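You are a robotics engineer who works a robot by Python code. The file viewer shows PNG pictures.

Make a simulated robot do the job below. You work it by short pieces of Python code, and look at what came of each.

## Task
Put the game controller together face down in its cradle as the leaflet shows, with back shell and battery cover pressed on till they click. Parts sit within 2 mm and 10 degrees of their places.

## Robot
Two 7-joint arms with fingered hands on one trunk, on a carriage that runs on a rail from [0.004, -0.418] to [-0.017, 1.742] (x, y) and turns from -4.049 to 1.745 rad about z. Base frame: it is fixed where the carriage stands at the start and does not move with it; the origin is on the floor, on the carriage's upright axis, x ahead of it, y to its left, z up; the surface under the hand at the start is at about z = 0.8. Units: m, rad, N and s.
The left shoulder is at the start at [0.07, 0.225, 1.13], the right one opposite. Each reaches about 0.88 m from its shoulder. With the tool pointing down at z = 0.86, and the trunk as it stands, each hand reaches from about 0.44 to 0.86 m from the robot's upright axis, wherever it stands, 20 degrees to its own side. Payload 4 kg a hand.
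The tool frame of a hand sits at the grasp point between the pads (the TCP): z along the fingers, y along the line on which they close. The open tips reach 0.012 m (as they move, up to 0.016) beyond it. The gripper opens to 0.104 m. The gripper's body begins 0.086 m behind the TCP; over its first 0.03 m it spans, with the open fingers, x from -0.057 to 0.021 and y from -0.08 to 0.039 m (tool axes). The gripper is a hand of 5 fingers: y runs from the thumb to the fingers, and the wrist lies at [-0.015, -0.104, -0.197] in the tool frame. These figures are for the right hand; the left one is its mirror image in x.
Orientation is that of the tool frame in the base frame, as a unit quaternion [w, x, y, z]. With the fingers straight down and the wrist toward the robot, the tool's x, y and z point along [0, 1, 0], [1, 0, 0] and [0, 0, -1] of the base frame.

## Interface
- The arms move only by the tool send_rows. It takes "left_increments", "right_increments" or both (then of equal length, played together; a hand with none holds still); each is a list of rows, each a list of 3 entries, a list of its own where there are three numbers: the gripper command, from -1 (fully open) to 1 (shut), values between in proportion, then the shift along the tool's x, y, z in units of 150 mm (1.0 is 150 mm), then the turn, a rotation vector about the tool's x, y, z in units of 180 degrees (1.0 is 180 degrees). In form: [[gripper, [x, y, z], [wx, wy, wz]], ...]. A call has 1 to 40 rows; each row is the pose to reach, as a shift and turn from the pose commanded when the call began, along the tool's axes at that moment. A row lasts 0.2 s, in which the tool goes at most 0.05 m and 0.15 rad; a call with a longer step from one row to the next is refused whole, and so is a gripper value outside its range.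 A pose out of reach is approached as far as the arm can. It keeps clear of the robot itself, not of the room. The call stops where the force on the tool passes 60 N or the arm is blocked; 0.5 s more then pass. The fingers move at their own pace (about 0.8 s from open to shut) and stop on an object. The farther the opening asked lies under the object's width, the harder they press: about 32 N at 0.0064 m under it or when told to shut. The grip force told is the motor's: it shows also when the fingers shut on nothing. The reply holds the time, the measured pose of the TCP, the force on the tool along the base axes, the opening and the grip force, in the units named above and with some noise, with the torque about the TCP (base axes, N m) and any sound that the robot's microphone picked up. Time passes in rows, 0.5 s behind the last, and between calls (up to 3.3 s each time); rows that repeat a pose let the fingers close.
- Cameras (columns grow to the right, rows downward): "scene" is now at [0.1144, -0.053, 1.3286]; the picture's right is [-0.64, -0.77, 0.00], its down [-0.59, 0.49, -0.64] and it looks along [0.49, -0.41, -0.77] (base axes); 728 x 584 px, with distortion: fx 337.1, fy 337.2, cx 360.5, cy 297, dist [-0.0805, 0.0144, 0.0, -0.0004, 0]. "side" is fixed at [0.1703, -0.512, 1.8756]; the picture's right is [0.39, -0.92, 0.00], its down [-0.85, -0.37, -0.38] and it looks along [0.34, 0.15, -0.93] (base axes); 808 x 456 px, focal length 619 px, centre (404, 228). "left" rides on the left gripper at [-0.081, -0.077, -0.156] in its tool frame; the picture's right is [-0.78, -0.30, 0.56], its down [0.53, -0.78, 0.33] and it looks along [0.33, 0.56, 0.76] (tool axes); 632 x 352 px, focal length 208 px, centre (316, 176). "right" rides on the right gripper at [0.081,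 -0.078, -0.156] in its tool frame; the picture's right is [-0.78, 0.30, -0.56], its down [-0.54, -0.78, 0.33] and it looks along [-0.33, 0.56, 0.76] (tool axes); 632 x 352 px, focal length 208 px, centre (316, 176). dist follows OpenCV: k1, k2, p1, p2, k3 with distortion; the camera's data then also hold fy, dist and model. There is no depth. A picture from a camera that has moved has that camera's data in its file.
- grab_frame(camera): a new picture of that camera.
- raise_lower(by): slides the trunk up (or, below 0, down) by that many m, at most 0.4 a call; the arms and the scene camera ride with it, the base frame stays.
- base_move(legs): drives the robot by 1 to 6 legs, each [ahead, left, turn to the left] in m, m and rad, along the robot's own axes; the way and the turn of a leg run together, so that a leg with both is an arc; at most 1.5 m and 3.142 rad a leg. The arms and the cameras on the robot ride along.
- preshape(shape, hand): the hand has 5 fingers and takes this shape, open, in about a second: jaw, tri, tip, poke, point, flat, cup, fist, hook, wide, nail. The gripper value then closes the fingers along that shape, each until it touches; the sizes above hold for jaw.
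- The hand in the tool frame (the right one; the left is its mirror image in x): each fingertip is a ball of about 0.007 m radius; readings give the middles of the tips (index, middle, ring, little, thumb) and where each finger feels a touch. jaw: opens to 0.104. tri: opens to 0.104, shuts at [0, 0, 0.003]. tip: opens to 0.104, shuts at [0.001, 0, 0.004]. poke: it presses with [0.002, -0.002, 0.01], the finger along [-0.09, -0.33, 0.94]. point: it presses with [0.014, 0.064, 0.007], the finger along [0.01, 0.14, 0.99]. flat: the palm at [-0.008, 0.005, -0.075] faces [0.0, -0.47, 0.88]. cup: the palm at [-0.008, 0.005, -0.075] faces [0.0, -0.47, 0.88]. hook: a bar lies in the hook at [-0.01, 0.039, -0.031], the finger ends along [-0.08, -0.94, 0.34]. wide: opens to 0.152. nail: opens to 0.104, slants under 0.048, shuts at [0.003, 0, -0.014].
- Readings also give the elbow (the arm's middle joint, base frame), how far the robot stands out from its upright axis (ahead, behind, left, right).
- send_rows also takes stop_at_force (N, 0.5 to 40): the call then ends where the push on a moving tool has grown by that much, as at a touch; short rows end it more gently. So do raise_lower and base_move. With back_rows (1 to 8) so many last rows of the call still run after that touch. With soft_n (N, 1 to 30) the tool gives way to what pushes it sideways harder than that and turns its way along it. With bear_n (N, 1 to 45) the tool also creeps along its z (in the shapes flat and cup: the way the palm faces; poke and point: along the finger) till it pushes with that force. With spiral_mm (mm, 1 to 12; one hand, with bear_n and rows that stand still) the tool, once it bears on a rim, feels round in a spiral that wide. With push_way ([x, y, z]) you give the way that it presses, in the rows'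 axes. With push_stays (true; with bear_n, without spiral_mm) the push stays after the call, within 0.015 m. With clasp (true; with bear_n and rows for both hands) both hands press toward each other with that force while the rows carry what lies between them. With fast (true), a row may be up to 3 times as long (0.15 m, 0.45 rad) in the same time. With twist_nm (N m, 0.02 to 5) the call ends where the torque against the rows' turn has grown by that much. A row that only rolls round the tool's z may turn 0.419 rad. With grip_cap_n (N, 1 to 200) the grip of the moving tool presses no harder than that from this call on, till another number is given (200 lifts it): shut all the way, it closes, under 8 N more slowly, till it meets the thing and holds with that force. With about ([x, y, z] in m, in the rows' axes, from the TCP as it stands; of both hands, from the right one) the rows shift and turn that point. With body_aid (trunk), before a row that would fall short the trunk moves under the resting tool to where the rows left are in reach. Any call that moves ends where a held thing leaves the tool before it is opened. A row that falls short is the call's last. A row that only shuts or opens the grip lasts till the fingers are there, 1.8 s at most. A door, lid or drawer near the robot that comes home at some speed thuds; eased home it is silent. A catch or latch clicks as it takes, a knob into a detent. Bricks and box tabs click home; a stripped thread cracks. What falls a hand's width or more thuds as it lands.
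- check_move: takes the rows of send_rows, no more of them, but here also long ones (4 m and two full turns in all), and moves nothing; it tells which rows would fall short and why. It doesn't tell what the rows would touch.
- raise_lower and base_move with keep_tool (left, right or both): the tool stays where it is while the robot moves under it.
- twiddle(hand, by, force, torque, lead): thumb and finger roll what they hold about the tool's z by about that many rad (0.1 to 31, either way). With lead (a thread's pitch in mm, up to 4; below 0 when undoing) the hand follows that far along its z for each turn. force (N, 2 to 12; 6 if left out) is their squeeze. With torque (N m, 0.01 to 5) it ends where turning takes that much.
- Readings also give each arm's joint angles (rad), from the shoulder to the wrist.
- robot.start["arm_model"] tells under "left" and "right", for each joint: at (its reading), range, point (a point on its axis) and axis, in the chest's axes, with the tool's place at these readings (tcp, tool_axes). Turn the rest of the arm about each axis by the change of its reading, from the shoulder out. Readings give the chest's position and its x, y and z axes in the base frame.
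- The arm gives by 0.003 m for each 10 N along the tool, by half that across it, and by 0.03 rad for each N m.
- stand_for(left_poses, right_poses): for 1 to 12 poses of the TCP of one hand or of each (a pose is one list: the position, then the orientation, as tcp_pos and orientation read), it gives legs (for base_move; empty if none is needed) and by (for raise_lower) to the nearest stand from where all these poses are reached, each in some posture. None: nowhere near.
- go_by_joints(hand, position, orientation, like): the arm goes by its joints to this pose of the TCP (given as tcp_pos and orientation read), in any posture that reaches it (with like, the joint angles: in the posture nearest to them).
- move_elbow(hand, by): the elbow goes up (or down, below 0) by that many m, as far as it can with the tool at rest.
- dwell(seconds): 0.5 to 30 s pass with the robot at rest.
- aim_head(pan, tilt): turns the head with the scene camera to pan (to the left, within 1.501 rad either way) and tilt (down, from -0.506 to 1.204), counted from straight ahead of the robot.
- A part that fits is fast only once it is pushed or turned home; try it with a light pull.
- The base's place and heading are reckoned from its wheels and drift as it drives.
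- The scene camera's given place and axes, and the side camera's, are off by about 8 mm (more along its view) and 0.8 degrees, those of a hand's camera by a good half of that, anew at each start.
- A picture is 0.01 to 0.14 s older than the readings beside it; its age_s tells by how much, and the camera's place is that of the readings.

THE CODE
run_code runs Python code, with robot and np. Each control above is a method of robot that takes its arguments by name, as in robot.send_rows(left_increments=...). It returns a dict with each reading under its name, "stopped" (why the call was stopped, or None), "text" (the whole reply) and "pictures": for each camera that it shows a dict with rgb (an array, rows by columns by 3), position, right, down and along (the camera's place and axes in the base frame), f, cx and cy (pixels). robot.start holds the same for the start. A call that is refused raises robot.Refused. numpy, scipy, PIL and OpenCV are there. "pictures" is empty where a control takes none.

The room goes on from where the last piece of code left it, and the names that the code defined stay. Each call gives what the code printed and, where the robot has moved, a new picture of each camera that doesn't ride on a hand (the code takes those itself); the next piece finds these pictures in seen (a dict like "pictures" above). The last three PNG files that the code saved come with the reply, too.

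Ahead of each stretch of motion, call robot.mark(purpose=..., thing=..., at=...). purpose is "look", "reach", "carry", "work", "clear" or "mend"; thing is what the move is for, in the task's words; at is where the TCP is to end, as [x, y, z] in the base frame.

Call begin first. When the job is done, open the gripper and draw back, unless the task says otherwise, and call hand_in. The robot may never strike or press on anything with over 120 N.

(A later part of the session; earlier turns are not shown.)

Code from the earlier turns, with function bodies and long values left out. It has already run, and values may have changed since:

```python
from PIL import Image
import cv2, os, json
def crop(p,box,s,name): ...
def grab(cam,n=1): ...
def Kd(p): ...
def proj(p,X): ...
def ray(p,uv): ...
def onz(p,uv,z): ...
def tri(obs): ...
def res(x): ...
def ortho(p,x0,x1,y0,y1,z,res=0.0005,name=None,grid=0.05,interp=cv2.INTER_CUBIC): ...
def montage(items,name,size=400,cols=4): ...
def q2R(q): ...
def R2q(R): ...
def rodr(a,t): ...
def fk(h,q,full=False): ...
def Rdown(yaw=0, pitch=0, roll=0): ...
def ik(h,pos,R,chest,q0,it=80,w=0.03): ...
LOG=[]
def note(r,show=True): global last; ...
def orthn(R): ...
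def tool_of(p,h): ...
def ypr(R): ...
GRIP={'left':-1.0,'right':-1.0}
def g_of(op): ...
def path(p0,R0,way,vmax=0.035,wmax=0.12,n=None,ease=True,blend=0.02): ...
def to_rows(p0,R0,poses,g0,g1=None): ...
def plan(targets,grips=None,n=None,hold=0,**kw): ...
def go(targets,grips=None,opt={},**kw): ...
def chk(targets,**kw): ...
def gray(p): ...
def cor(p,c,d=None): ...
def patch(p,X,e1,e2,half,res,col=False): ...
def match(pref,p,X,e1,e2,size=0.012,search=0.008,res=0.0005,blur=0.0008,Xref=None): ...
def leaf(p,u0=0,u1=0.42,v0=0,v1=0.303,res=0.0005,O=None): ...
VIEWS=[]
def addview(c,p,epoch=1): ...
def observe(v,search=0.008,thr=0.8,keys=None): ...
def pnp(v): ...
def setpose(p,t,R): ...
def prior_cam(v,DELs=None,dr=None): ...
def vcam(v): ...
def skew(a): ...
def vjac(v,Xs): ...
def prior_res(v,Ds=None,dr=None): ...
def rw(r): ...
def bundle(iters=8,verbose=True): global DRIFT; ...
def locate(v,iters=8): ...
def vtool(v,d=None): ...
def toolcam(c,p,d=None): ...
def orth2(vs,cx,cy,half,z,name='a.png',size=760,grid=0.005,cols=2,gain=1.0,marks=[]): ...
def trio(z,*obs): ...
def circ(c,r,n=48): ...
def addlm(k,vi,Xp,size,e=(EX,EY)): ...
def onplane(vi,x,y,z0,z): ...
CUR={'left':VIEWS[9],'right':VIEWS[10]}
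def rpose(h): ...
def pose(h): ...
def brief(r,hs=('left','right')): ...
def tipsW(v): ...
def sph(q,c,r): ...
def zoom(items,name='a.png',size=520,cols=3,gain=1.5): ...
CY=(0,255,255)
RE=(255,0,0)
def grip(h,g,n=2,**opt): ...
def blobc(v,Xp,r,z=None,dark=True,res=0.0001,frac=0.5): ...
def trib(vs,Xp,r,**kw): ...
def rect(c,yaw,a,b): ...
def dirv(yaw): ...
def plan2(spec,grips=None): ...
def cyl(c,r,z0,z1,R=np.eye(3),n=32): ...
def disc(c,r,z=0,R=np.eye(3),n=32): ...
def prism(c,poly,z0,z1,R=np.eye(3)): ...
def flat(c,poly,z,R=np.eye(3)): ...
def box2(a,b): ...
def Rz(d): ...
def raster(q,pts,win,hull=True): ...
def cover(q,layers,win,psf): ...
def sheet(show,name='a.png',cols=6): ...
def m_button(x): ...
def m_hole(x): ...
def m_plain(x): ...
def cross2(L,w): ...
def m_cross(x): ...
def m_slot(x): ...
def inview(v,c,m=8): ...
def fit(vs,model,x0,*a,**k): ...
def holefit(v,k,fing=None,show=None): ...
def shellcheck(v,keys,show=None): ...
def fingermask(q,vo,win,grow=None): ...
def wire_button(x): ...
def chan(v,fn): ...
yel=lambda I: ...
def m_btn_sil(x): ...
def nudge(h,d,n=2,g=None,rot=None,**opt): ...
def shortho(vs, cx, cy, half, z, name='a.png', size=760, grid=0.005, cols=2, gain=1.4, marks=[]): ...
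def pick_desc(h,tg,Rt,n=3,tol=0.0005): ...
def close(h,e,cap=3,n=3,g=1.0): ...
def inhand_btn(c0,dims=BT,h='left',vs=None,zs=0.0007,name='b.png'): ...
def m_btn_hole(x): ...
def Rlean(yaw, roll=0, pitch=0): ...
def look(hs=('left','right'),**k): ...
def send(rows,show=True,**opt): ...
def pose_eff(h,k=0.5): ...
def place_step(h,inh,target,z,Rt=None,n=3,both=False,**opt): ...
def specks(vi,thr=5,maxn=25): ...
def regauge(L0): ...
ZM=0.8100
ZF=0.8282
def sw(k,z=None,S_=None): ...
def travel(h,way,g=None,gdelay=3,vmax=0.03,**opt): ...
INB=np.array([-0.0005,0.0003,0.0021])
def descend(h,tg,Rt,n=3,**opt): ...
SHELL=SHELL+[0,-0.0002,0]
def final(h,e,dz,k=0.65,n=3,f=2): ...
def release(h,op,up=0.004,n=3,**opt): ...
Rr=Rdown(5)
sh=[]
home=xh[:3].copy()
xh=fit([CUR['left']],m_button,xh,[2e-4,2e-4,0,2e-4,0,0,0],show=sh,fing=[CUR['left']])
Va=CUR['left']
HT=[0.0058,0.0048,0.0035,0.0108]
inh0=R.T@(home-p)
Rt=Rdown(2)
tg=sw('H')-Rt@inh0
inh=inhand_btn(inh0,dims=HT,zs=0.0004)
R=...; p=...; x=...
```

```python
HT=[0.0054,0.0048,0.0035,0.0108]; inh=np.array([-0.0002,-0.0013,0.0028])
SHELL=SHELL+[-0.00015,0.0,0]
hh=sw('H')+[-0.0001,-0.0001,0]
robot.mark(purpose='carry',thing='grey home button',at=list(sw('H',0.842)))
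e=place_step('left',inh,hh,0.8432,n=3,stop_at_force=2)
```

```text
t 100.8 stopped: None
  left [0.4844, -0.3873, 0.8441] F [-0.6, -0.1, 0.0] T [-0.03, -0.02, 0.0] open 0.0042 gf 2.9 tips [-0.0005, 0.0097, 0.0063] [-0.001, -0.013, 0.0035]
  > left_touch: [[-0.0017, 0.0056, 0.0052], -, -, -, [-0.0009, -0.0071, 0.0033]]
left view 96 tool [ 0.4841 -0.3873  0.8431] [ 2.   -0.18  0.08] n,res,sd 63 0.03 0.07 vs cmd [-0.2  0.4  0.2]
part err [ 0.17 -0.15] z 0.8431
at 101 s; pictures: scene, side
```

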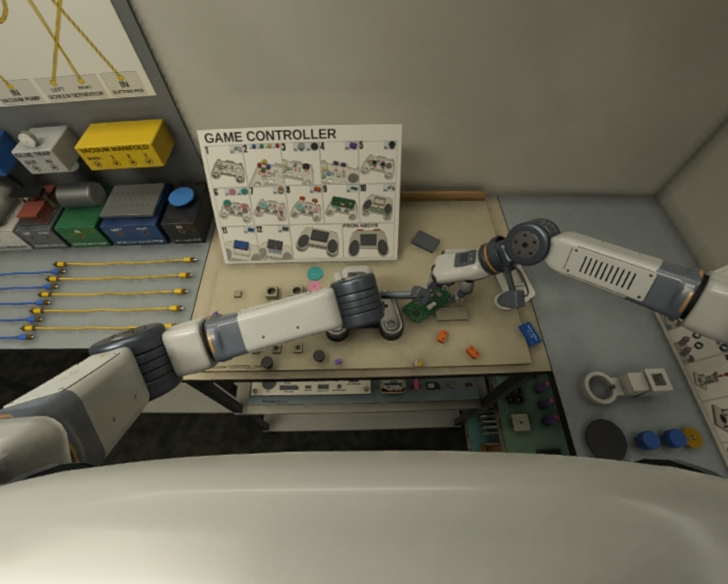

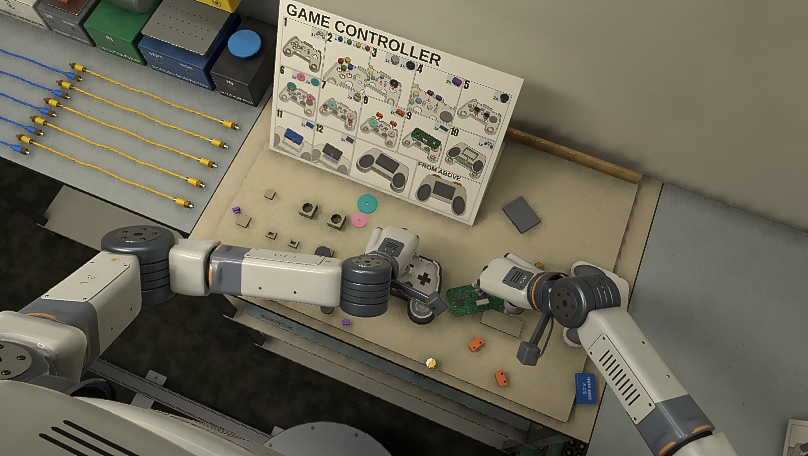

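```python
r=final('left',e,0.003,n=4)
p,R=vtool(CUR['left']); print((p+R@inh-hh)*1000)
x=fit([CUR['left']],m_button,list(p+R@inh)+HT,[2e-4,2e-4]+[0]*5,fing=[CUR['left']],margin=1.5,prior=[.001]*2+[1]*5); print((x[:3]-hh)*1000)
shellcheck(CUR['left'],['E2','D','S2'])
zoom([(v,hh+[0,0,0.006],0.02,wire_button(x)[0]+[(circ(hh,0.004),CY)]) for v in (CUR['left'],CUR['right'])],size=600,cols=2,gain=1.7)
```

```text
t 102.0 stopped: None
  left [0.483, -0.3868, 0.8422] F [1.3, 0.4, 0.3] T [-0.01, 0.01, -0.03] open 0.0042 gf 3.3 tips [-0.0005, 0.0097, 0.0063] [-0.001, -0.013, 0.0035]
  > left_touch: [[-0.0015, 0.0052, 0.0049], -, -, -, [-0.0015, -0.0069, 0.0028]]
left view 97 tool [ 0.4845 -0.3873  0.8406] [ 2.   -0.17  0.08] n,res,sd 62 0.03 0.05 vs cmd [0.  0.5 0.7]
right view 98 tool [ 0.483  -0.5549  0.865 ] [75.23 -0.27  0.14] n,res,sd 73 0.03 0.07 vs cmd [-0.5 -0.9  1. ]
[0.1741 0.1525 9.6136]
fit [0.48322, -0.38838, 0.83781, 0.0054, 0.0048, 0.0035, 0.0108] sd [0.22, 0.13, 0.0, 0.0, 0.0, 0.0, 0.0] rms [np.float64(4.1)]
[ 0.2149 -0.6666  9.6136]
left {'E2': [-0.06, -0.18], 'D': [0.08, 0.16], 'S2': [-0.36, 0.24]}
at 102 s; pictures: scene, side, a.png
```

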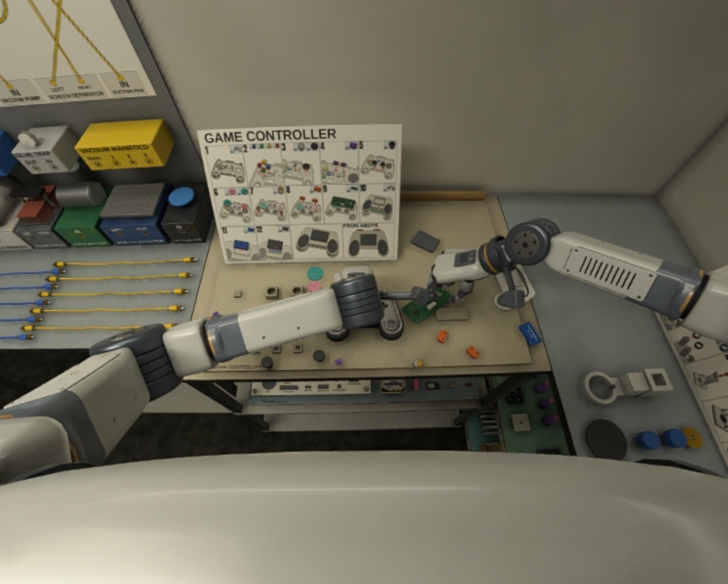

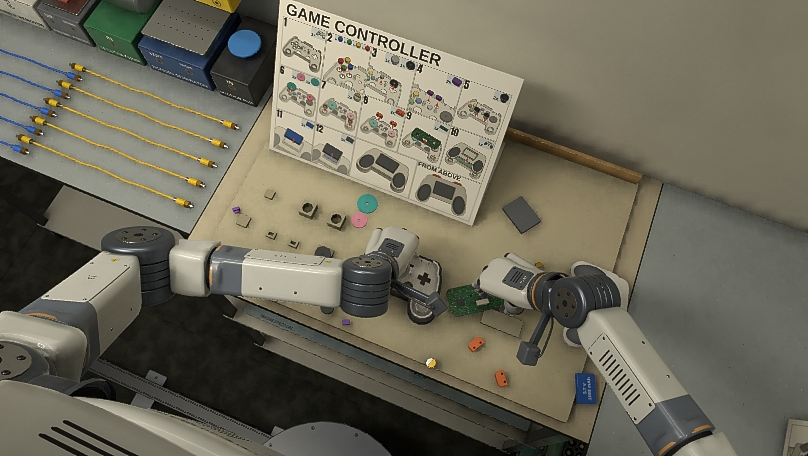

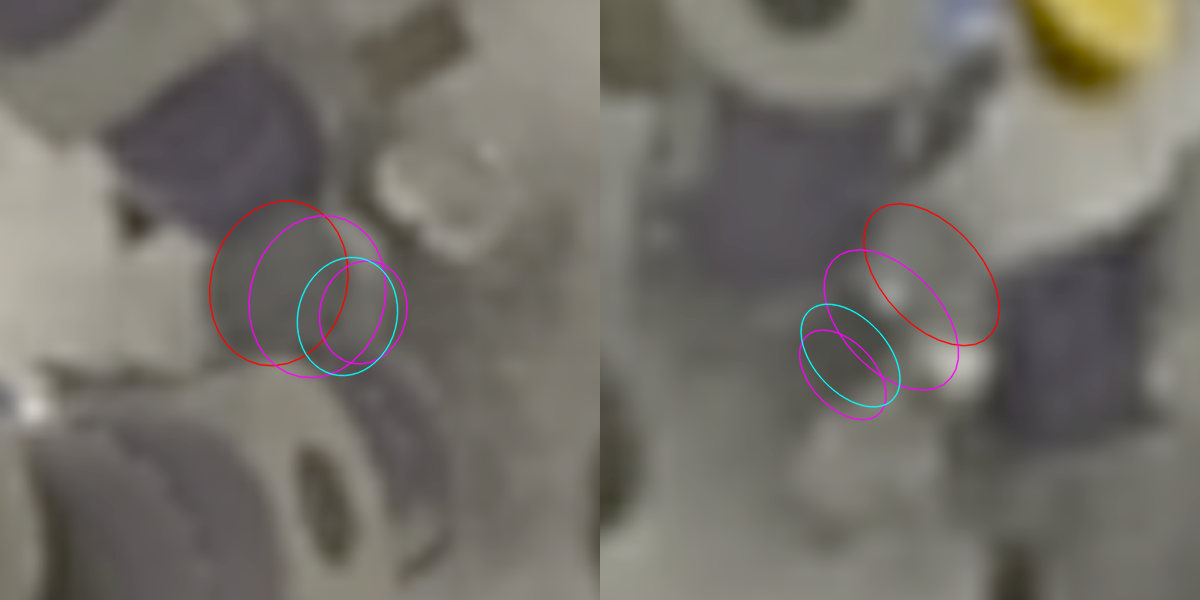

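```python
robot.mark(purpose='clear',thing='grey home button',at=list(sw('H',0.845)))
r=release('left',0.0165)
look(n=8)
x0=np.array(list(sw('H',ZF+0.0048))+HT+[0,0]); w,b=wire_button(x0)
zoom([(v,sw('H',0.834),0.025,ww) for ww in ([],w[:2]) for v in (CUR['left'],CUR['right'])],size=500,cols=4,gain=1.7)
def m_dpad(x):
    c=x[:3]; R=Rz(np.degrees(x[9])); n=np.r_[x[5:7],x[7]]
    return [prism(n,box2(x[8],x[8]),ZM-x[7],0,R),flat(n,box2(x[8],x[8]),0,R),cyl(c,x[3],-x[4],0),disc(c,x[3])]
sh=[]
xd=fit([VIEWS[i] for i in (90,92,79,32,9,7,10)],m_dpad,[0.45759,-0.24284,0.82281,0.01432,0.004,0.4572,-0.2428,0.818,0.032,0.01],[2e-4]*9+[0.01],show=sh,iters=14,margin=2)
sheet(sh,'b.png',7)
zoom([(VIEWS[i],xd[:3],0.03,[]) for i in (90,92,32)],'c.png',size=560,cols=3,gain=1.7)
```

```text
t 103.5 stopped: None
  left [0.4827, -0.3872, 0.8447] F [-0.5, 0.6, -0.2] T [-0.02, 0.03, -0.04] open 0.0157 gf 0.1 tips [-0.0001, 0.0163, 0.0042] [-0.0001, -0.0156, 0.003]
left view 99 tool [ 0.4844 -0.3876  0.8441] [ 1.99 -0.19  0.07] n,res,sd 69 0.04 0.05 vs cmd [-0.1  0.2  0.2]
right view 100 tool [ 0.483  -0.5549  0.865 ] [75.22 -0.28  0.14] n,res,sd 74 0.03 0.07 vs cmd [-0.5 -0.9  1. ]
fit [0.45741, -0.24299, 0.82274, 0.01436, 0.00431, 0.45745, -0.2429, 0.81767, 0.031, 0.01128] sd [0.01, 0.01, 0.02, 0.01, 0.04, 0.02, 0.01, 0.03, 0.02, 0.93] rms [np.float64(3.9), np.float64(3.9), np.float64(3.7), np.float64(5.6), np.float64(4.6), np.float64(3.8), np.float64(7.7)]
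at 104 s; pictures: scene, side, a.png, b.png, c.png
```

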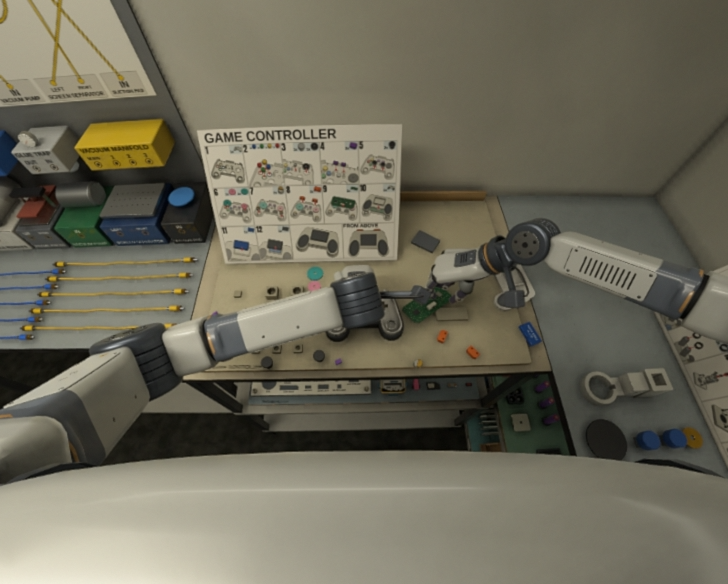

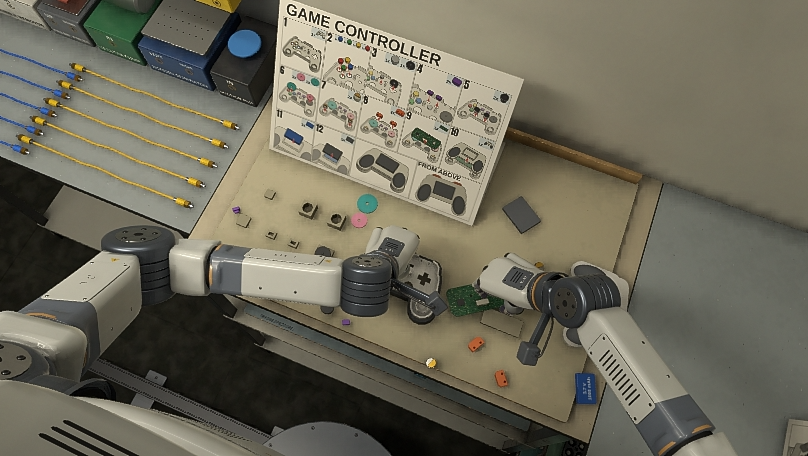

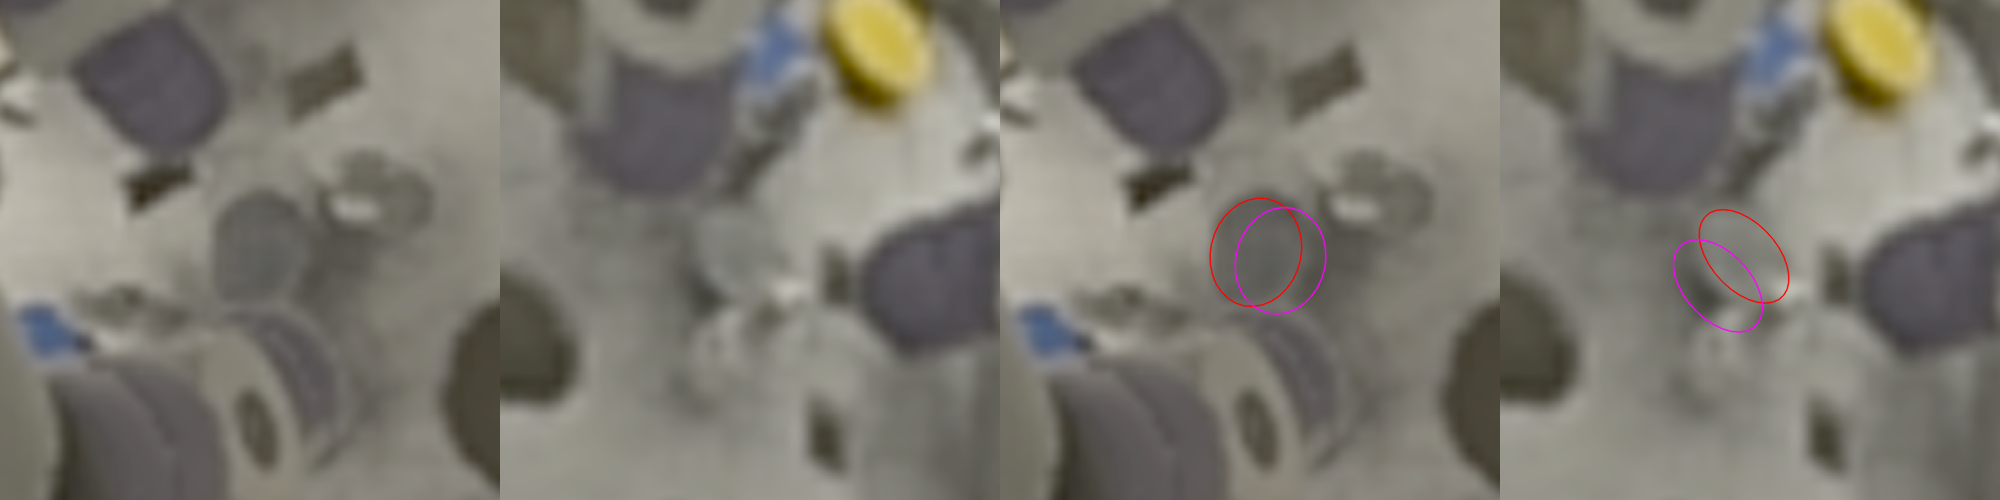

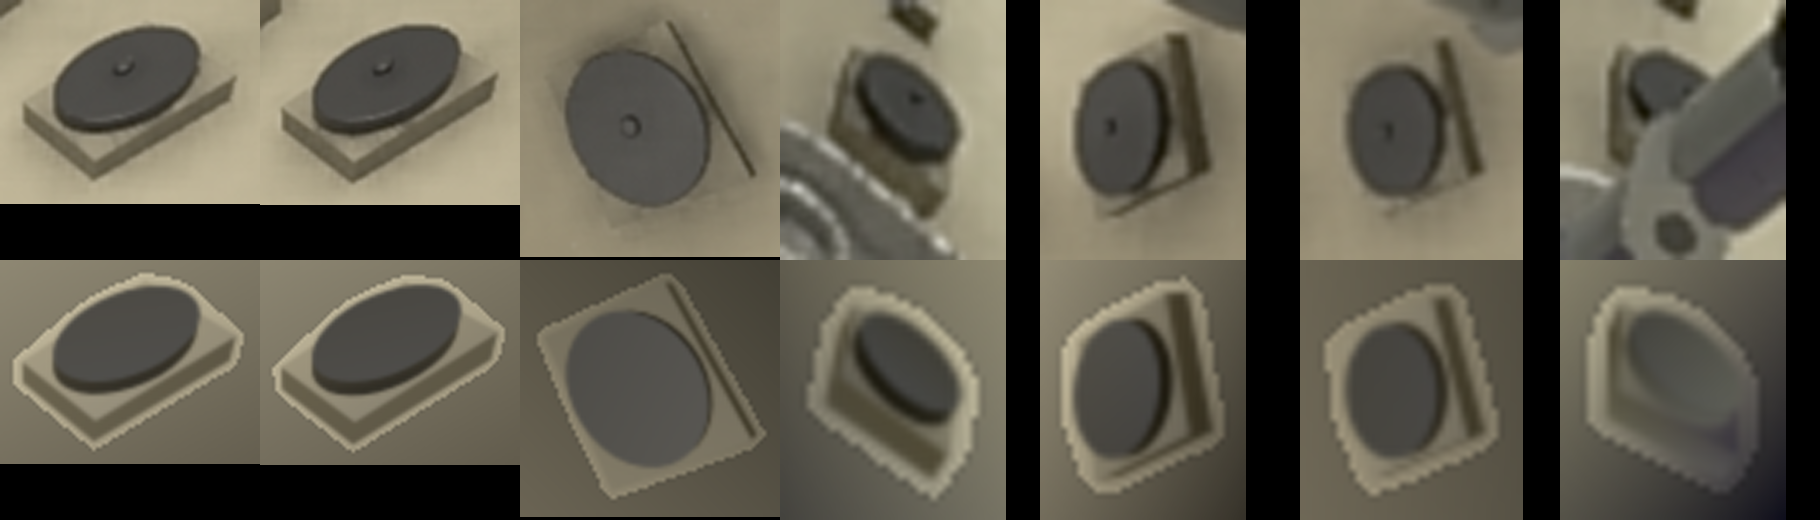

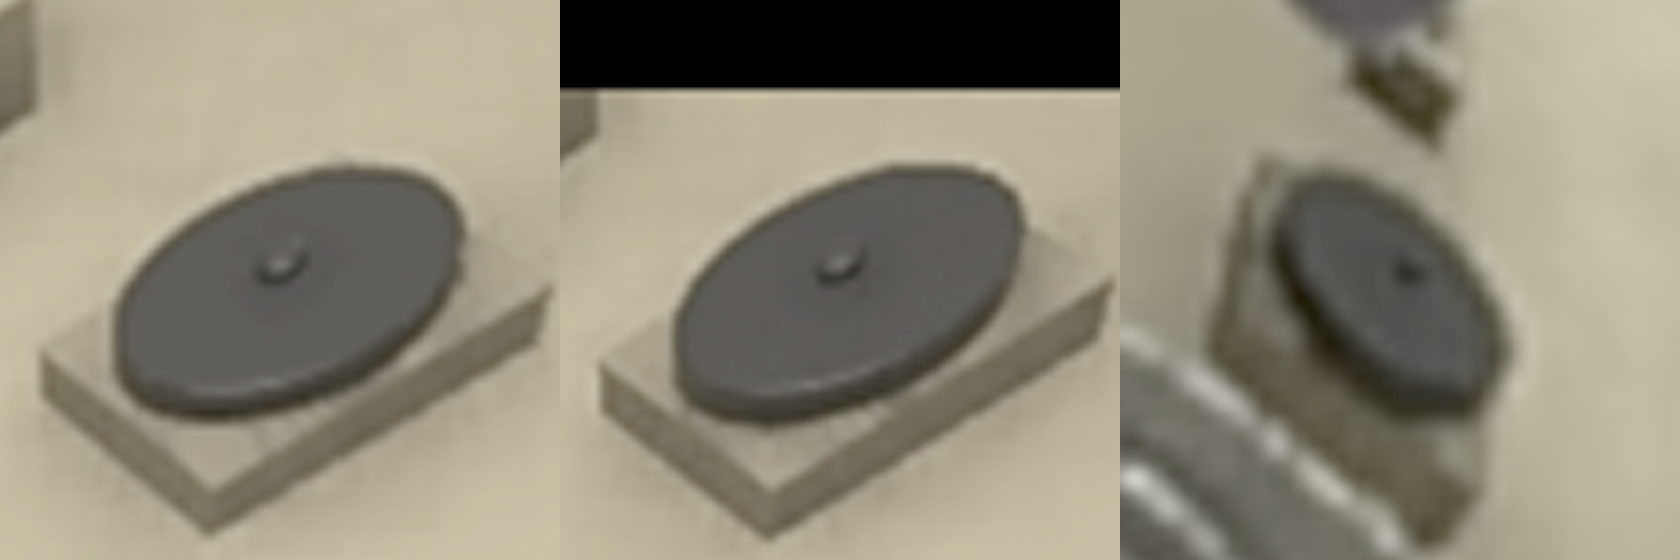

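```python
dp=np.array([0.45745,-0.24295,0.8227]); Rr=Rdown(-4.5); tg=dp-Rr@np.array([-0.0004,0.0003,0.0024])
p,R=pose('left')
robot.mark(purpose='reach',thing='black D-pad',at=tg.tolist())
r=travel('left',[(p+[0,0,0.022],R),(tg+[0.003,-0.02,0.042],Rr),(tg+[0,0,0.018],Rr)],g=g_of(0.038),vmax=0.03)
look(n=6)
def m_disc(x): return [cyl(x[:3],x[3],-x[4],0),disc(x[:3],x[3])]
x=fit([CUR['left']],m_disc,list(dp)+[0.01436,0.0043],[2e-4,2e-4,0,0,0],fing=[CUR['left']],margin=1.5)
xs=fit([CUR['left'],CUR['right']],m_disc,list(sw('H',ZF+0.0048))+[0.0054,0.0048],[2e-4]*4+[0],margin=1); print('home',(xs[:3]-sw('H'))*1000)
zoom([(CUR['left'],dp,0.035,[]),(CUR['left'],sw((0,0.025)),0.04,[])],size=700,cols=2,gain=1.5)
```

```text
t 105.7 stopped: None
  left [0.4559, -0.2414, 0.842] F [0.0, -0.1, 0.2] T [-0.05, -0.02, 0.02] open 0.0347 gf 0.0 tips [-0.0002, 0.0257, 0.0042] [0.0, -0.0271, 0.003]
left view 101 tool [ 0.458  -0.2426  0.8417] [-4.48 -0.13  0.03] n,res,sd 44 0.04 0.11 vs cmd [ 0.6  0.1 -0.8]
right view 102 tool [ 0.483  -0.5549  0.8649] [75.21 -0.28  0.16] n,res,sd 83 0.04 0.07 vs cmd [-0.6 -0.9  0.9]
fit [0.45748, -0.24299, 0.8227, 0.01436, 0.0043] sd [0.05, 0.05, 0.0, 0.0, 0.0] rms [np.float64(3.5)]
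fit [0.48316, -0.38787, 0.83315, 0.00582, 0.0048] sd [0.08, 0.06, 0.12, 0.03, 0.0] rms [np.float64(4.1), np.float64(8.8)]
home [ 0.0479 -0.2631  4.9516]
at 106 s; pictures: scene, side, a.png
```

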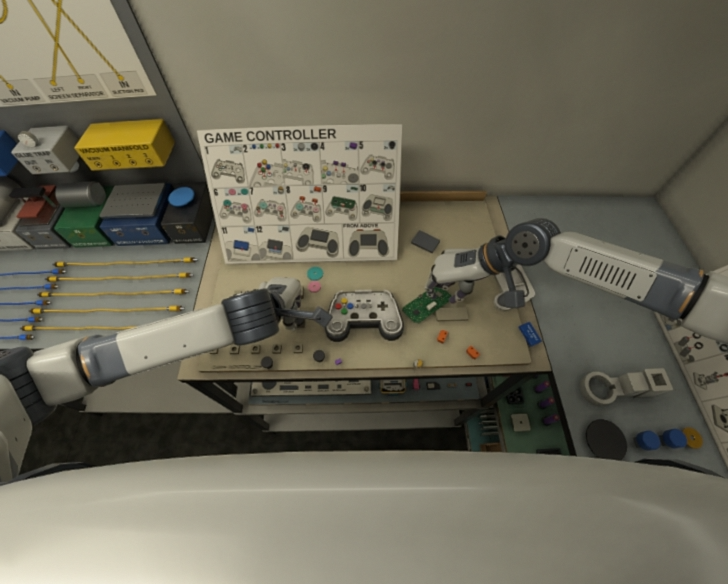

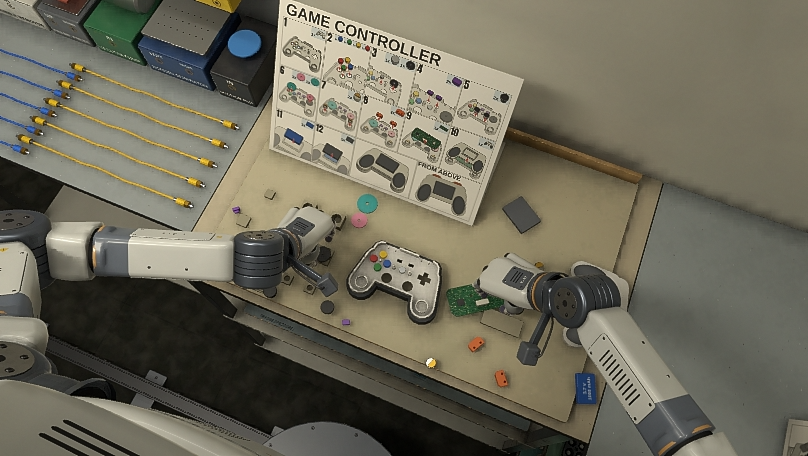

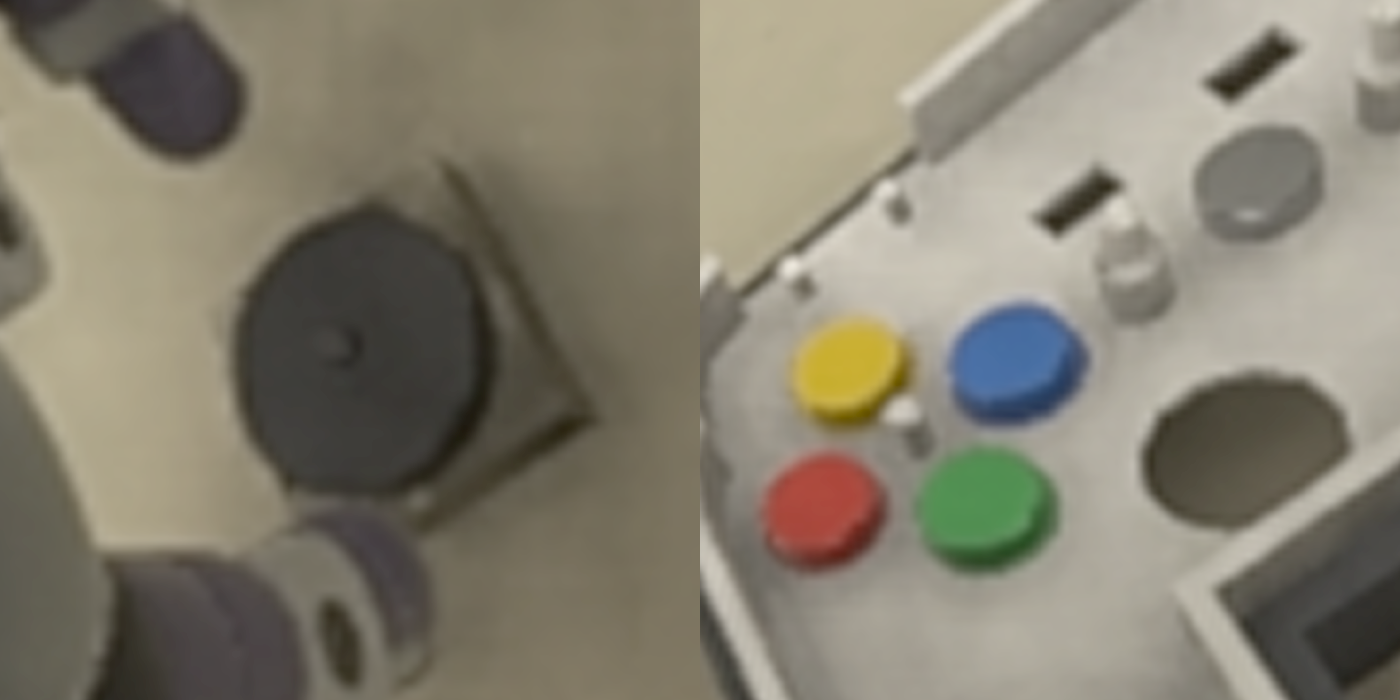

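```python
import inspect
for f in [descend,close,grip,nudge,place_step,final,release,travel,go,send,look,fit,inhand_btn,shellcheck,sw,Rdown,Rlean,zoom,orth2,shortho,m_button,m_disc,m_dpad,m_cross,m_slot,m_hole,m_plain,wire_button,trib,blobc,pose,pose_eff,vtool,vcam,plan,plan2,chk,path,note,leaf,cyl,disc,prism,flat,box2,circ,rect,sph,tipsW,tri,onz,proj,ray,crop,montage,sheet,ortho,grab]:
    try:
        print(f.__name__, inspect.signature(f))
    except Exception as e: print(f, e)
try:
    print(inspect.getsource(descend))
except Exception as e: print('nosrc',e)
print(dp,tg,pose('left'),GRIP)
```

```text
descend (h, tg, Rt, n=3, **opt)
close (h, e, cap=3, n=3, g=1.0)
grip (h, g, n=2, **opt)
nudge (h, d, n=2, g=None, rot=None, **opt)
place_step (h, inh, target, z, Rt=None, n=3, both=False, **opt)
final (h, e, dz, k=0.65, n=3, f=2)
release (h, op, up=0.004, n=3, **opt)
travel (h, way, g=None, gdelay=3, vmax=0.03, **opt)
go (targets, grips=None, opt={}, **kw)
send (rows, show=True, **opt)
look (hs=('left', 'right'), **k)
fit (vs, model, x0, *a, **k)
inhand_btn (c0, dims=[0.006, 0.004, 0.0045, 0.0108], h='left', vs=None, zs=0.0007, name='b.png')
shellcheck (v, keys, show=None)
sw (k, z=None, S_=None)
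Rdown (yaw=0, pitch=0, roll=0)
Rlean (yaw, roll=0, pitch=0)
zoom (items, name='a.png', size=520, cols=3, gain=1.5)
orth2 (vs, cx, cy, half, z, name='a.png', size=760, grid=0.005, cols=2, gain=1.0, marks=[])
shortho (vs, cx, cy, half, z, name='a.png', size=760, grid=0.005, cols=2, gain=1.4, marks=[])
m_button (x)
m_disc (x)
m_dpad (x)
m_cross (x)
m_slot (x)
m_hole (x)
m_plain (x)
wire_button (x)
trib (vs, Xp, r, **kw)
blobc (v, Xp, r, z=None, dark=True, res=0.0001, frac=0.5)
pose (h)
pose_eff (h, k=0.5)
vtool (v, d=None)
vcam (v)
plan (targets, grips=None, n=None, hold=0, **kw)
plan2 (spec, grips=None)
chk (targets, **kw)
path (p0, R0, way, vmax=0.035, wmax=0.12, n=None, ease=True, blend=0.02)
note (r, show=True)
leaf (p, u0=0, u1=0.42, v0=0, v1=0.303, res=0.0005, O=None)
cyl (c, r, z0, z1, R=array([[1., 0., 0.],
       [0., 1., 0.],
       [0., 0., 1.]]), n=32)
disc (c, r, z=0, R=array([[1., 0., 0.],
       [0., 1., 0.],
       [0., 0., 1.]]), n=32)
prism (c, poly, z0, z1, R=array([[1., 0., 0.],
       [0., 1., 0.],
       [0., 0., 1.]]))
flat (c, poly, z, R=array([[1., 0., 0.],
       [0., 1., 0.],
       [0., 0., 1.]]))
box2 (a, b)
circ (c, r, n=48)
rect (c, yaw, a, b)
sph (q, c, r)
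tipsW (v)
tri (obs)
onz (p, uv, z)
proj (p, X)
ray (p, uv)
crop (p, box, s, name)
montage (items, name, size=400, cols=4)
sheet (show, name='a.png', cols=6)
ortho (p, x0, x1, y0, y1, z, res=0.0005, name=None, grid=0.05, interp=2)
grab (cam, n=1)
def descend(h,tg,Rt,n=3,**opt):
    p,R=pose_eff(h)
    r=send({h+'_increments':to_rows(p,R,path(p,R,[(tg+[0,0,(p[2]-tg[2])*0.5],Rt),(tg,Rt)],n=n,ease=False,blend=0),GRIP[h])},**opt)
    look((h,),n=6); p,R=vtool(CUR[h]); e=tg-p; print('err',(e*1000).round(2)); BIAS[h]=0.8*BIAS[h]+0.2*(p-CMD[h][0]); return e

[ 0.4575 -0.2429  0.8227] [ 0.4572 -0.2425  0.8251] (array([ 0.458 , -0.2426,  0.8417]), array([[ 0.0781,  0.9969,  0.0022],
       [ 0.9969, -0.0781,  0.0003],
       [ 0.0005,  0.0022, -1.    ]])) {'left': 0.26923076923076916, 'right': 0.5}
at 106 s; pictures: none, as the robot has not moved
```

```python
look(n=6)
L=vcam(CUR['left'])['rgb']; Rr_=vcam(CUR['right'])['rgb']
im=np.vstack([cv2.resize(L,None,fx=2,fy=2,interpolation=cv2.INTER_CUBIC),cv2.resize(Rr_,None,fx=2,fy=2,interpolation=cv2.INTER_CUBIC)])
Image.fromarray(im).save('a.png')
s=grab('side',4); Image.fromarray(cv2.resize(s['rgb'],None,fx=2,fy=2,interpolation=cv2.INTER_CUBIC)).save('b.png')
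s=grab('scene',4); Image.fromarray(cv2.resize(s['rgb'],None,fx=2,fy=2,interpolation=cv2.INTER_CUBIC)).save('c.png')
```

```text
left view 103 tool [ 0.458  -0.2426  0.8417] [-4.48 -0.12  0.03] n,res,sd 43 0.04 0.11 vs cmd [ 0.6  0.1 -0.8]
right view 104 tool [ 0.4829 -0.5549  0.8649] [75.22 -0.27  0.16] n,res,sd 82 0.03 0.07 vs cmd [-0.6 -1.   0.9]
at 106 s; pictures: a.png, b.png, c.png
```

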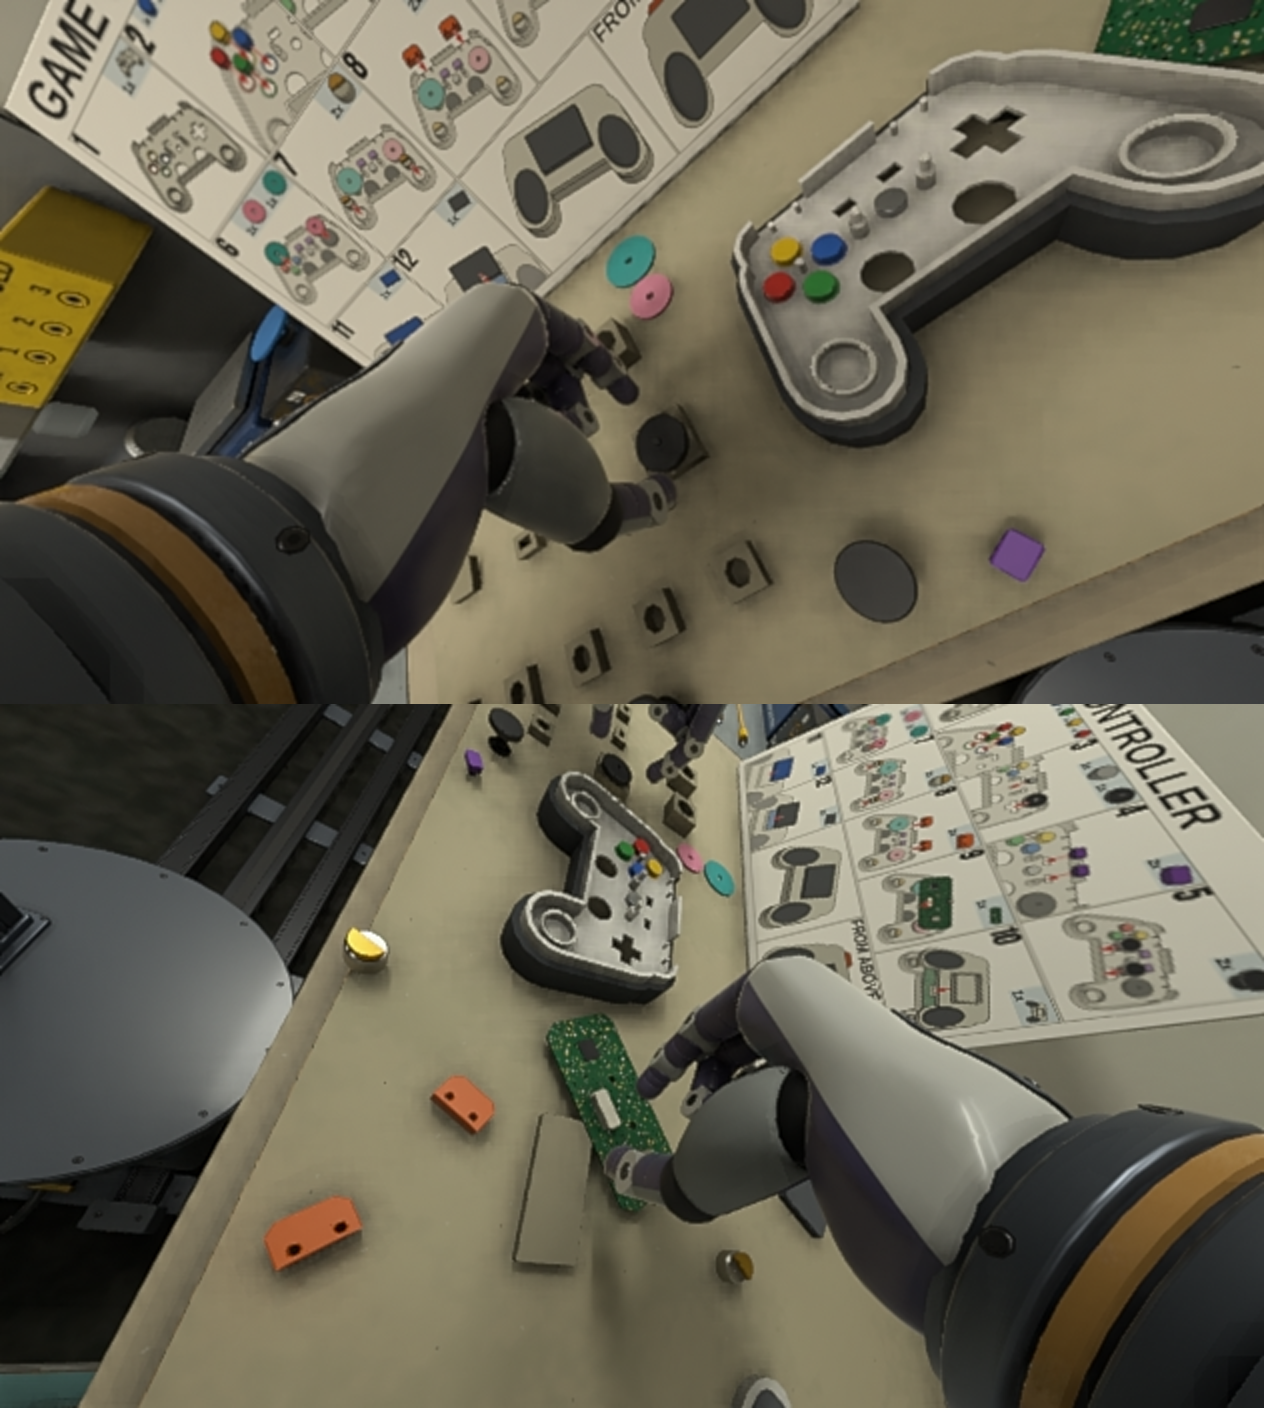

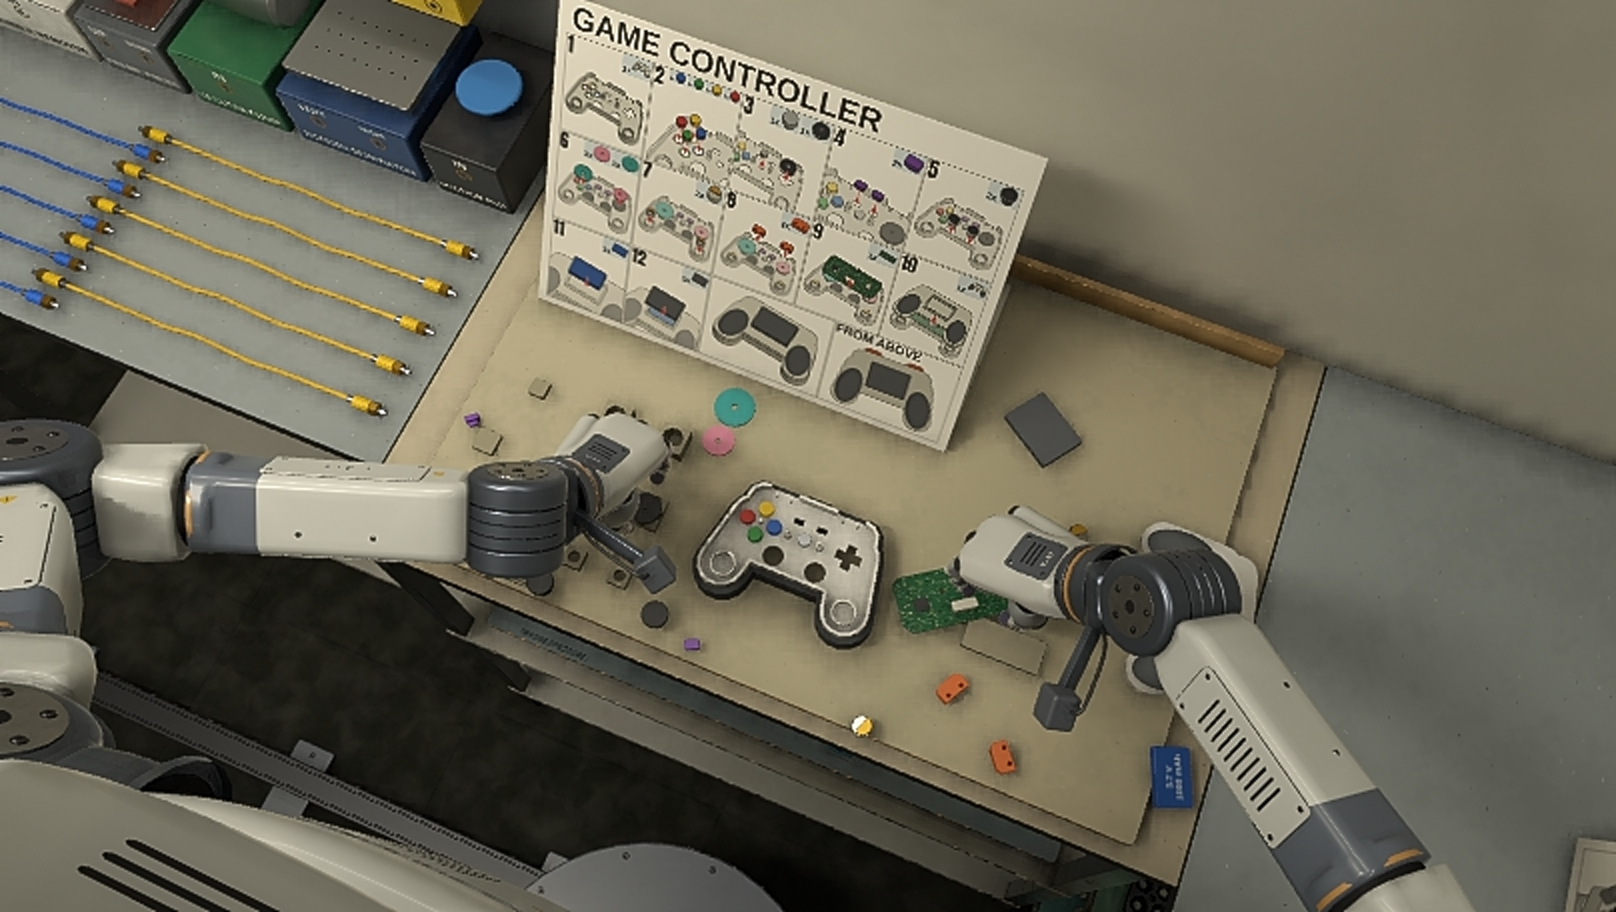

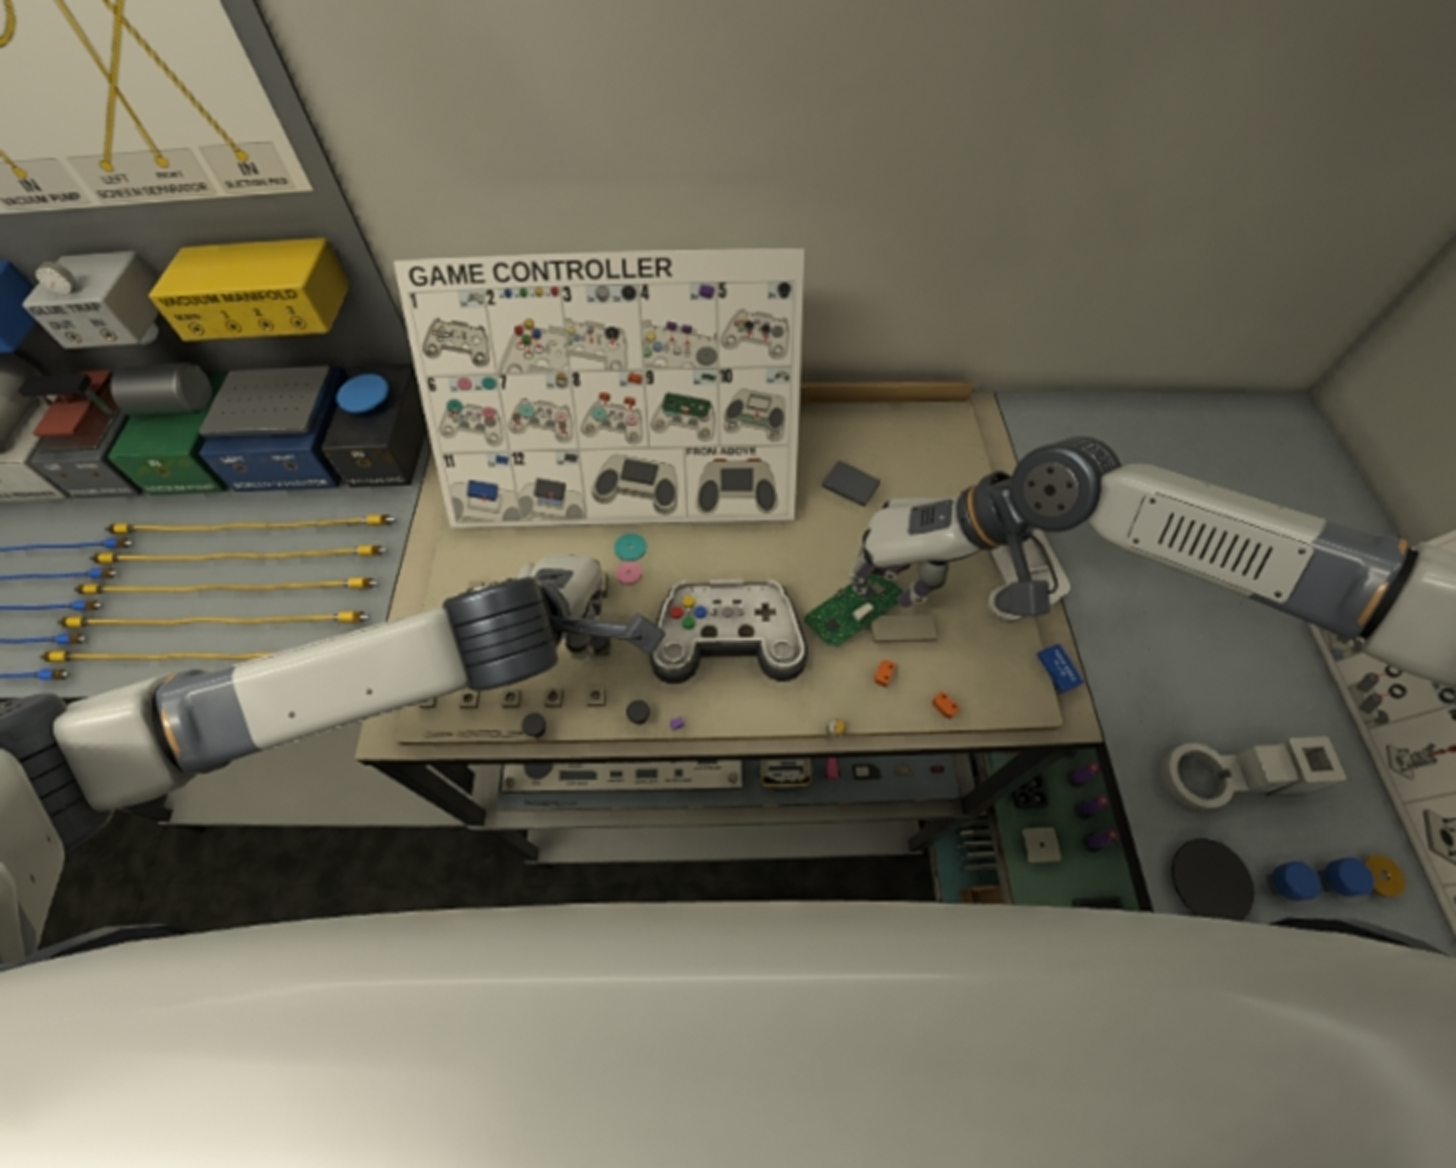

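```python
robot.mark(purpose='reach',thing='black D-pad',at=[float(a) for a in tg])
e=descend('left',tg,Rr,stop_at_force=4)
v=CUR['left']; p,R=vtool(v); T=tipsW(v); print(T.round(4))
zoom([(v,dp,0.035,[(circ(dp,0.0144),RE),(sph(vcam(v),T[0],.0063),CY),(sph(vcam(v),T[4],.0077),CY)])],size=800,cols=1)
```

```text
t 107.0 stopped: None
  left [0.4568, -0.2421, 0.8264] F [0.0, 0.2, -0.1] T [0.03, 0.02, 0.03] open 0.0347 gf 0.1 tips [-0.0002, 0.0257, 0.0042] [0.0, -0.0271, 0.003]
left view 105 tool [ 0.456  -0.2425  0.8254] [-4.47  0.39 -0.02] n,res,sd 37 0.04 0.11 vs cmd [-0.6  0.3  0.1]
err [ 1.18 -0.04 -0.28]
[[ 0.4816 -0.2447  0.821 ]
 [ 0.4527 -0.2331  0.8727]
 [ 0.4511 -0.2176  0.8798]
 [ 0.4515 -0.2054  0.8873]
 [ 0.429  -0.2404  0.8226]]
at 107 s; pictures: scene, side, a.png
```

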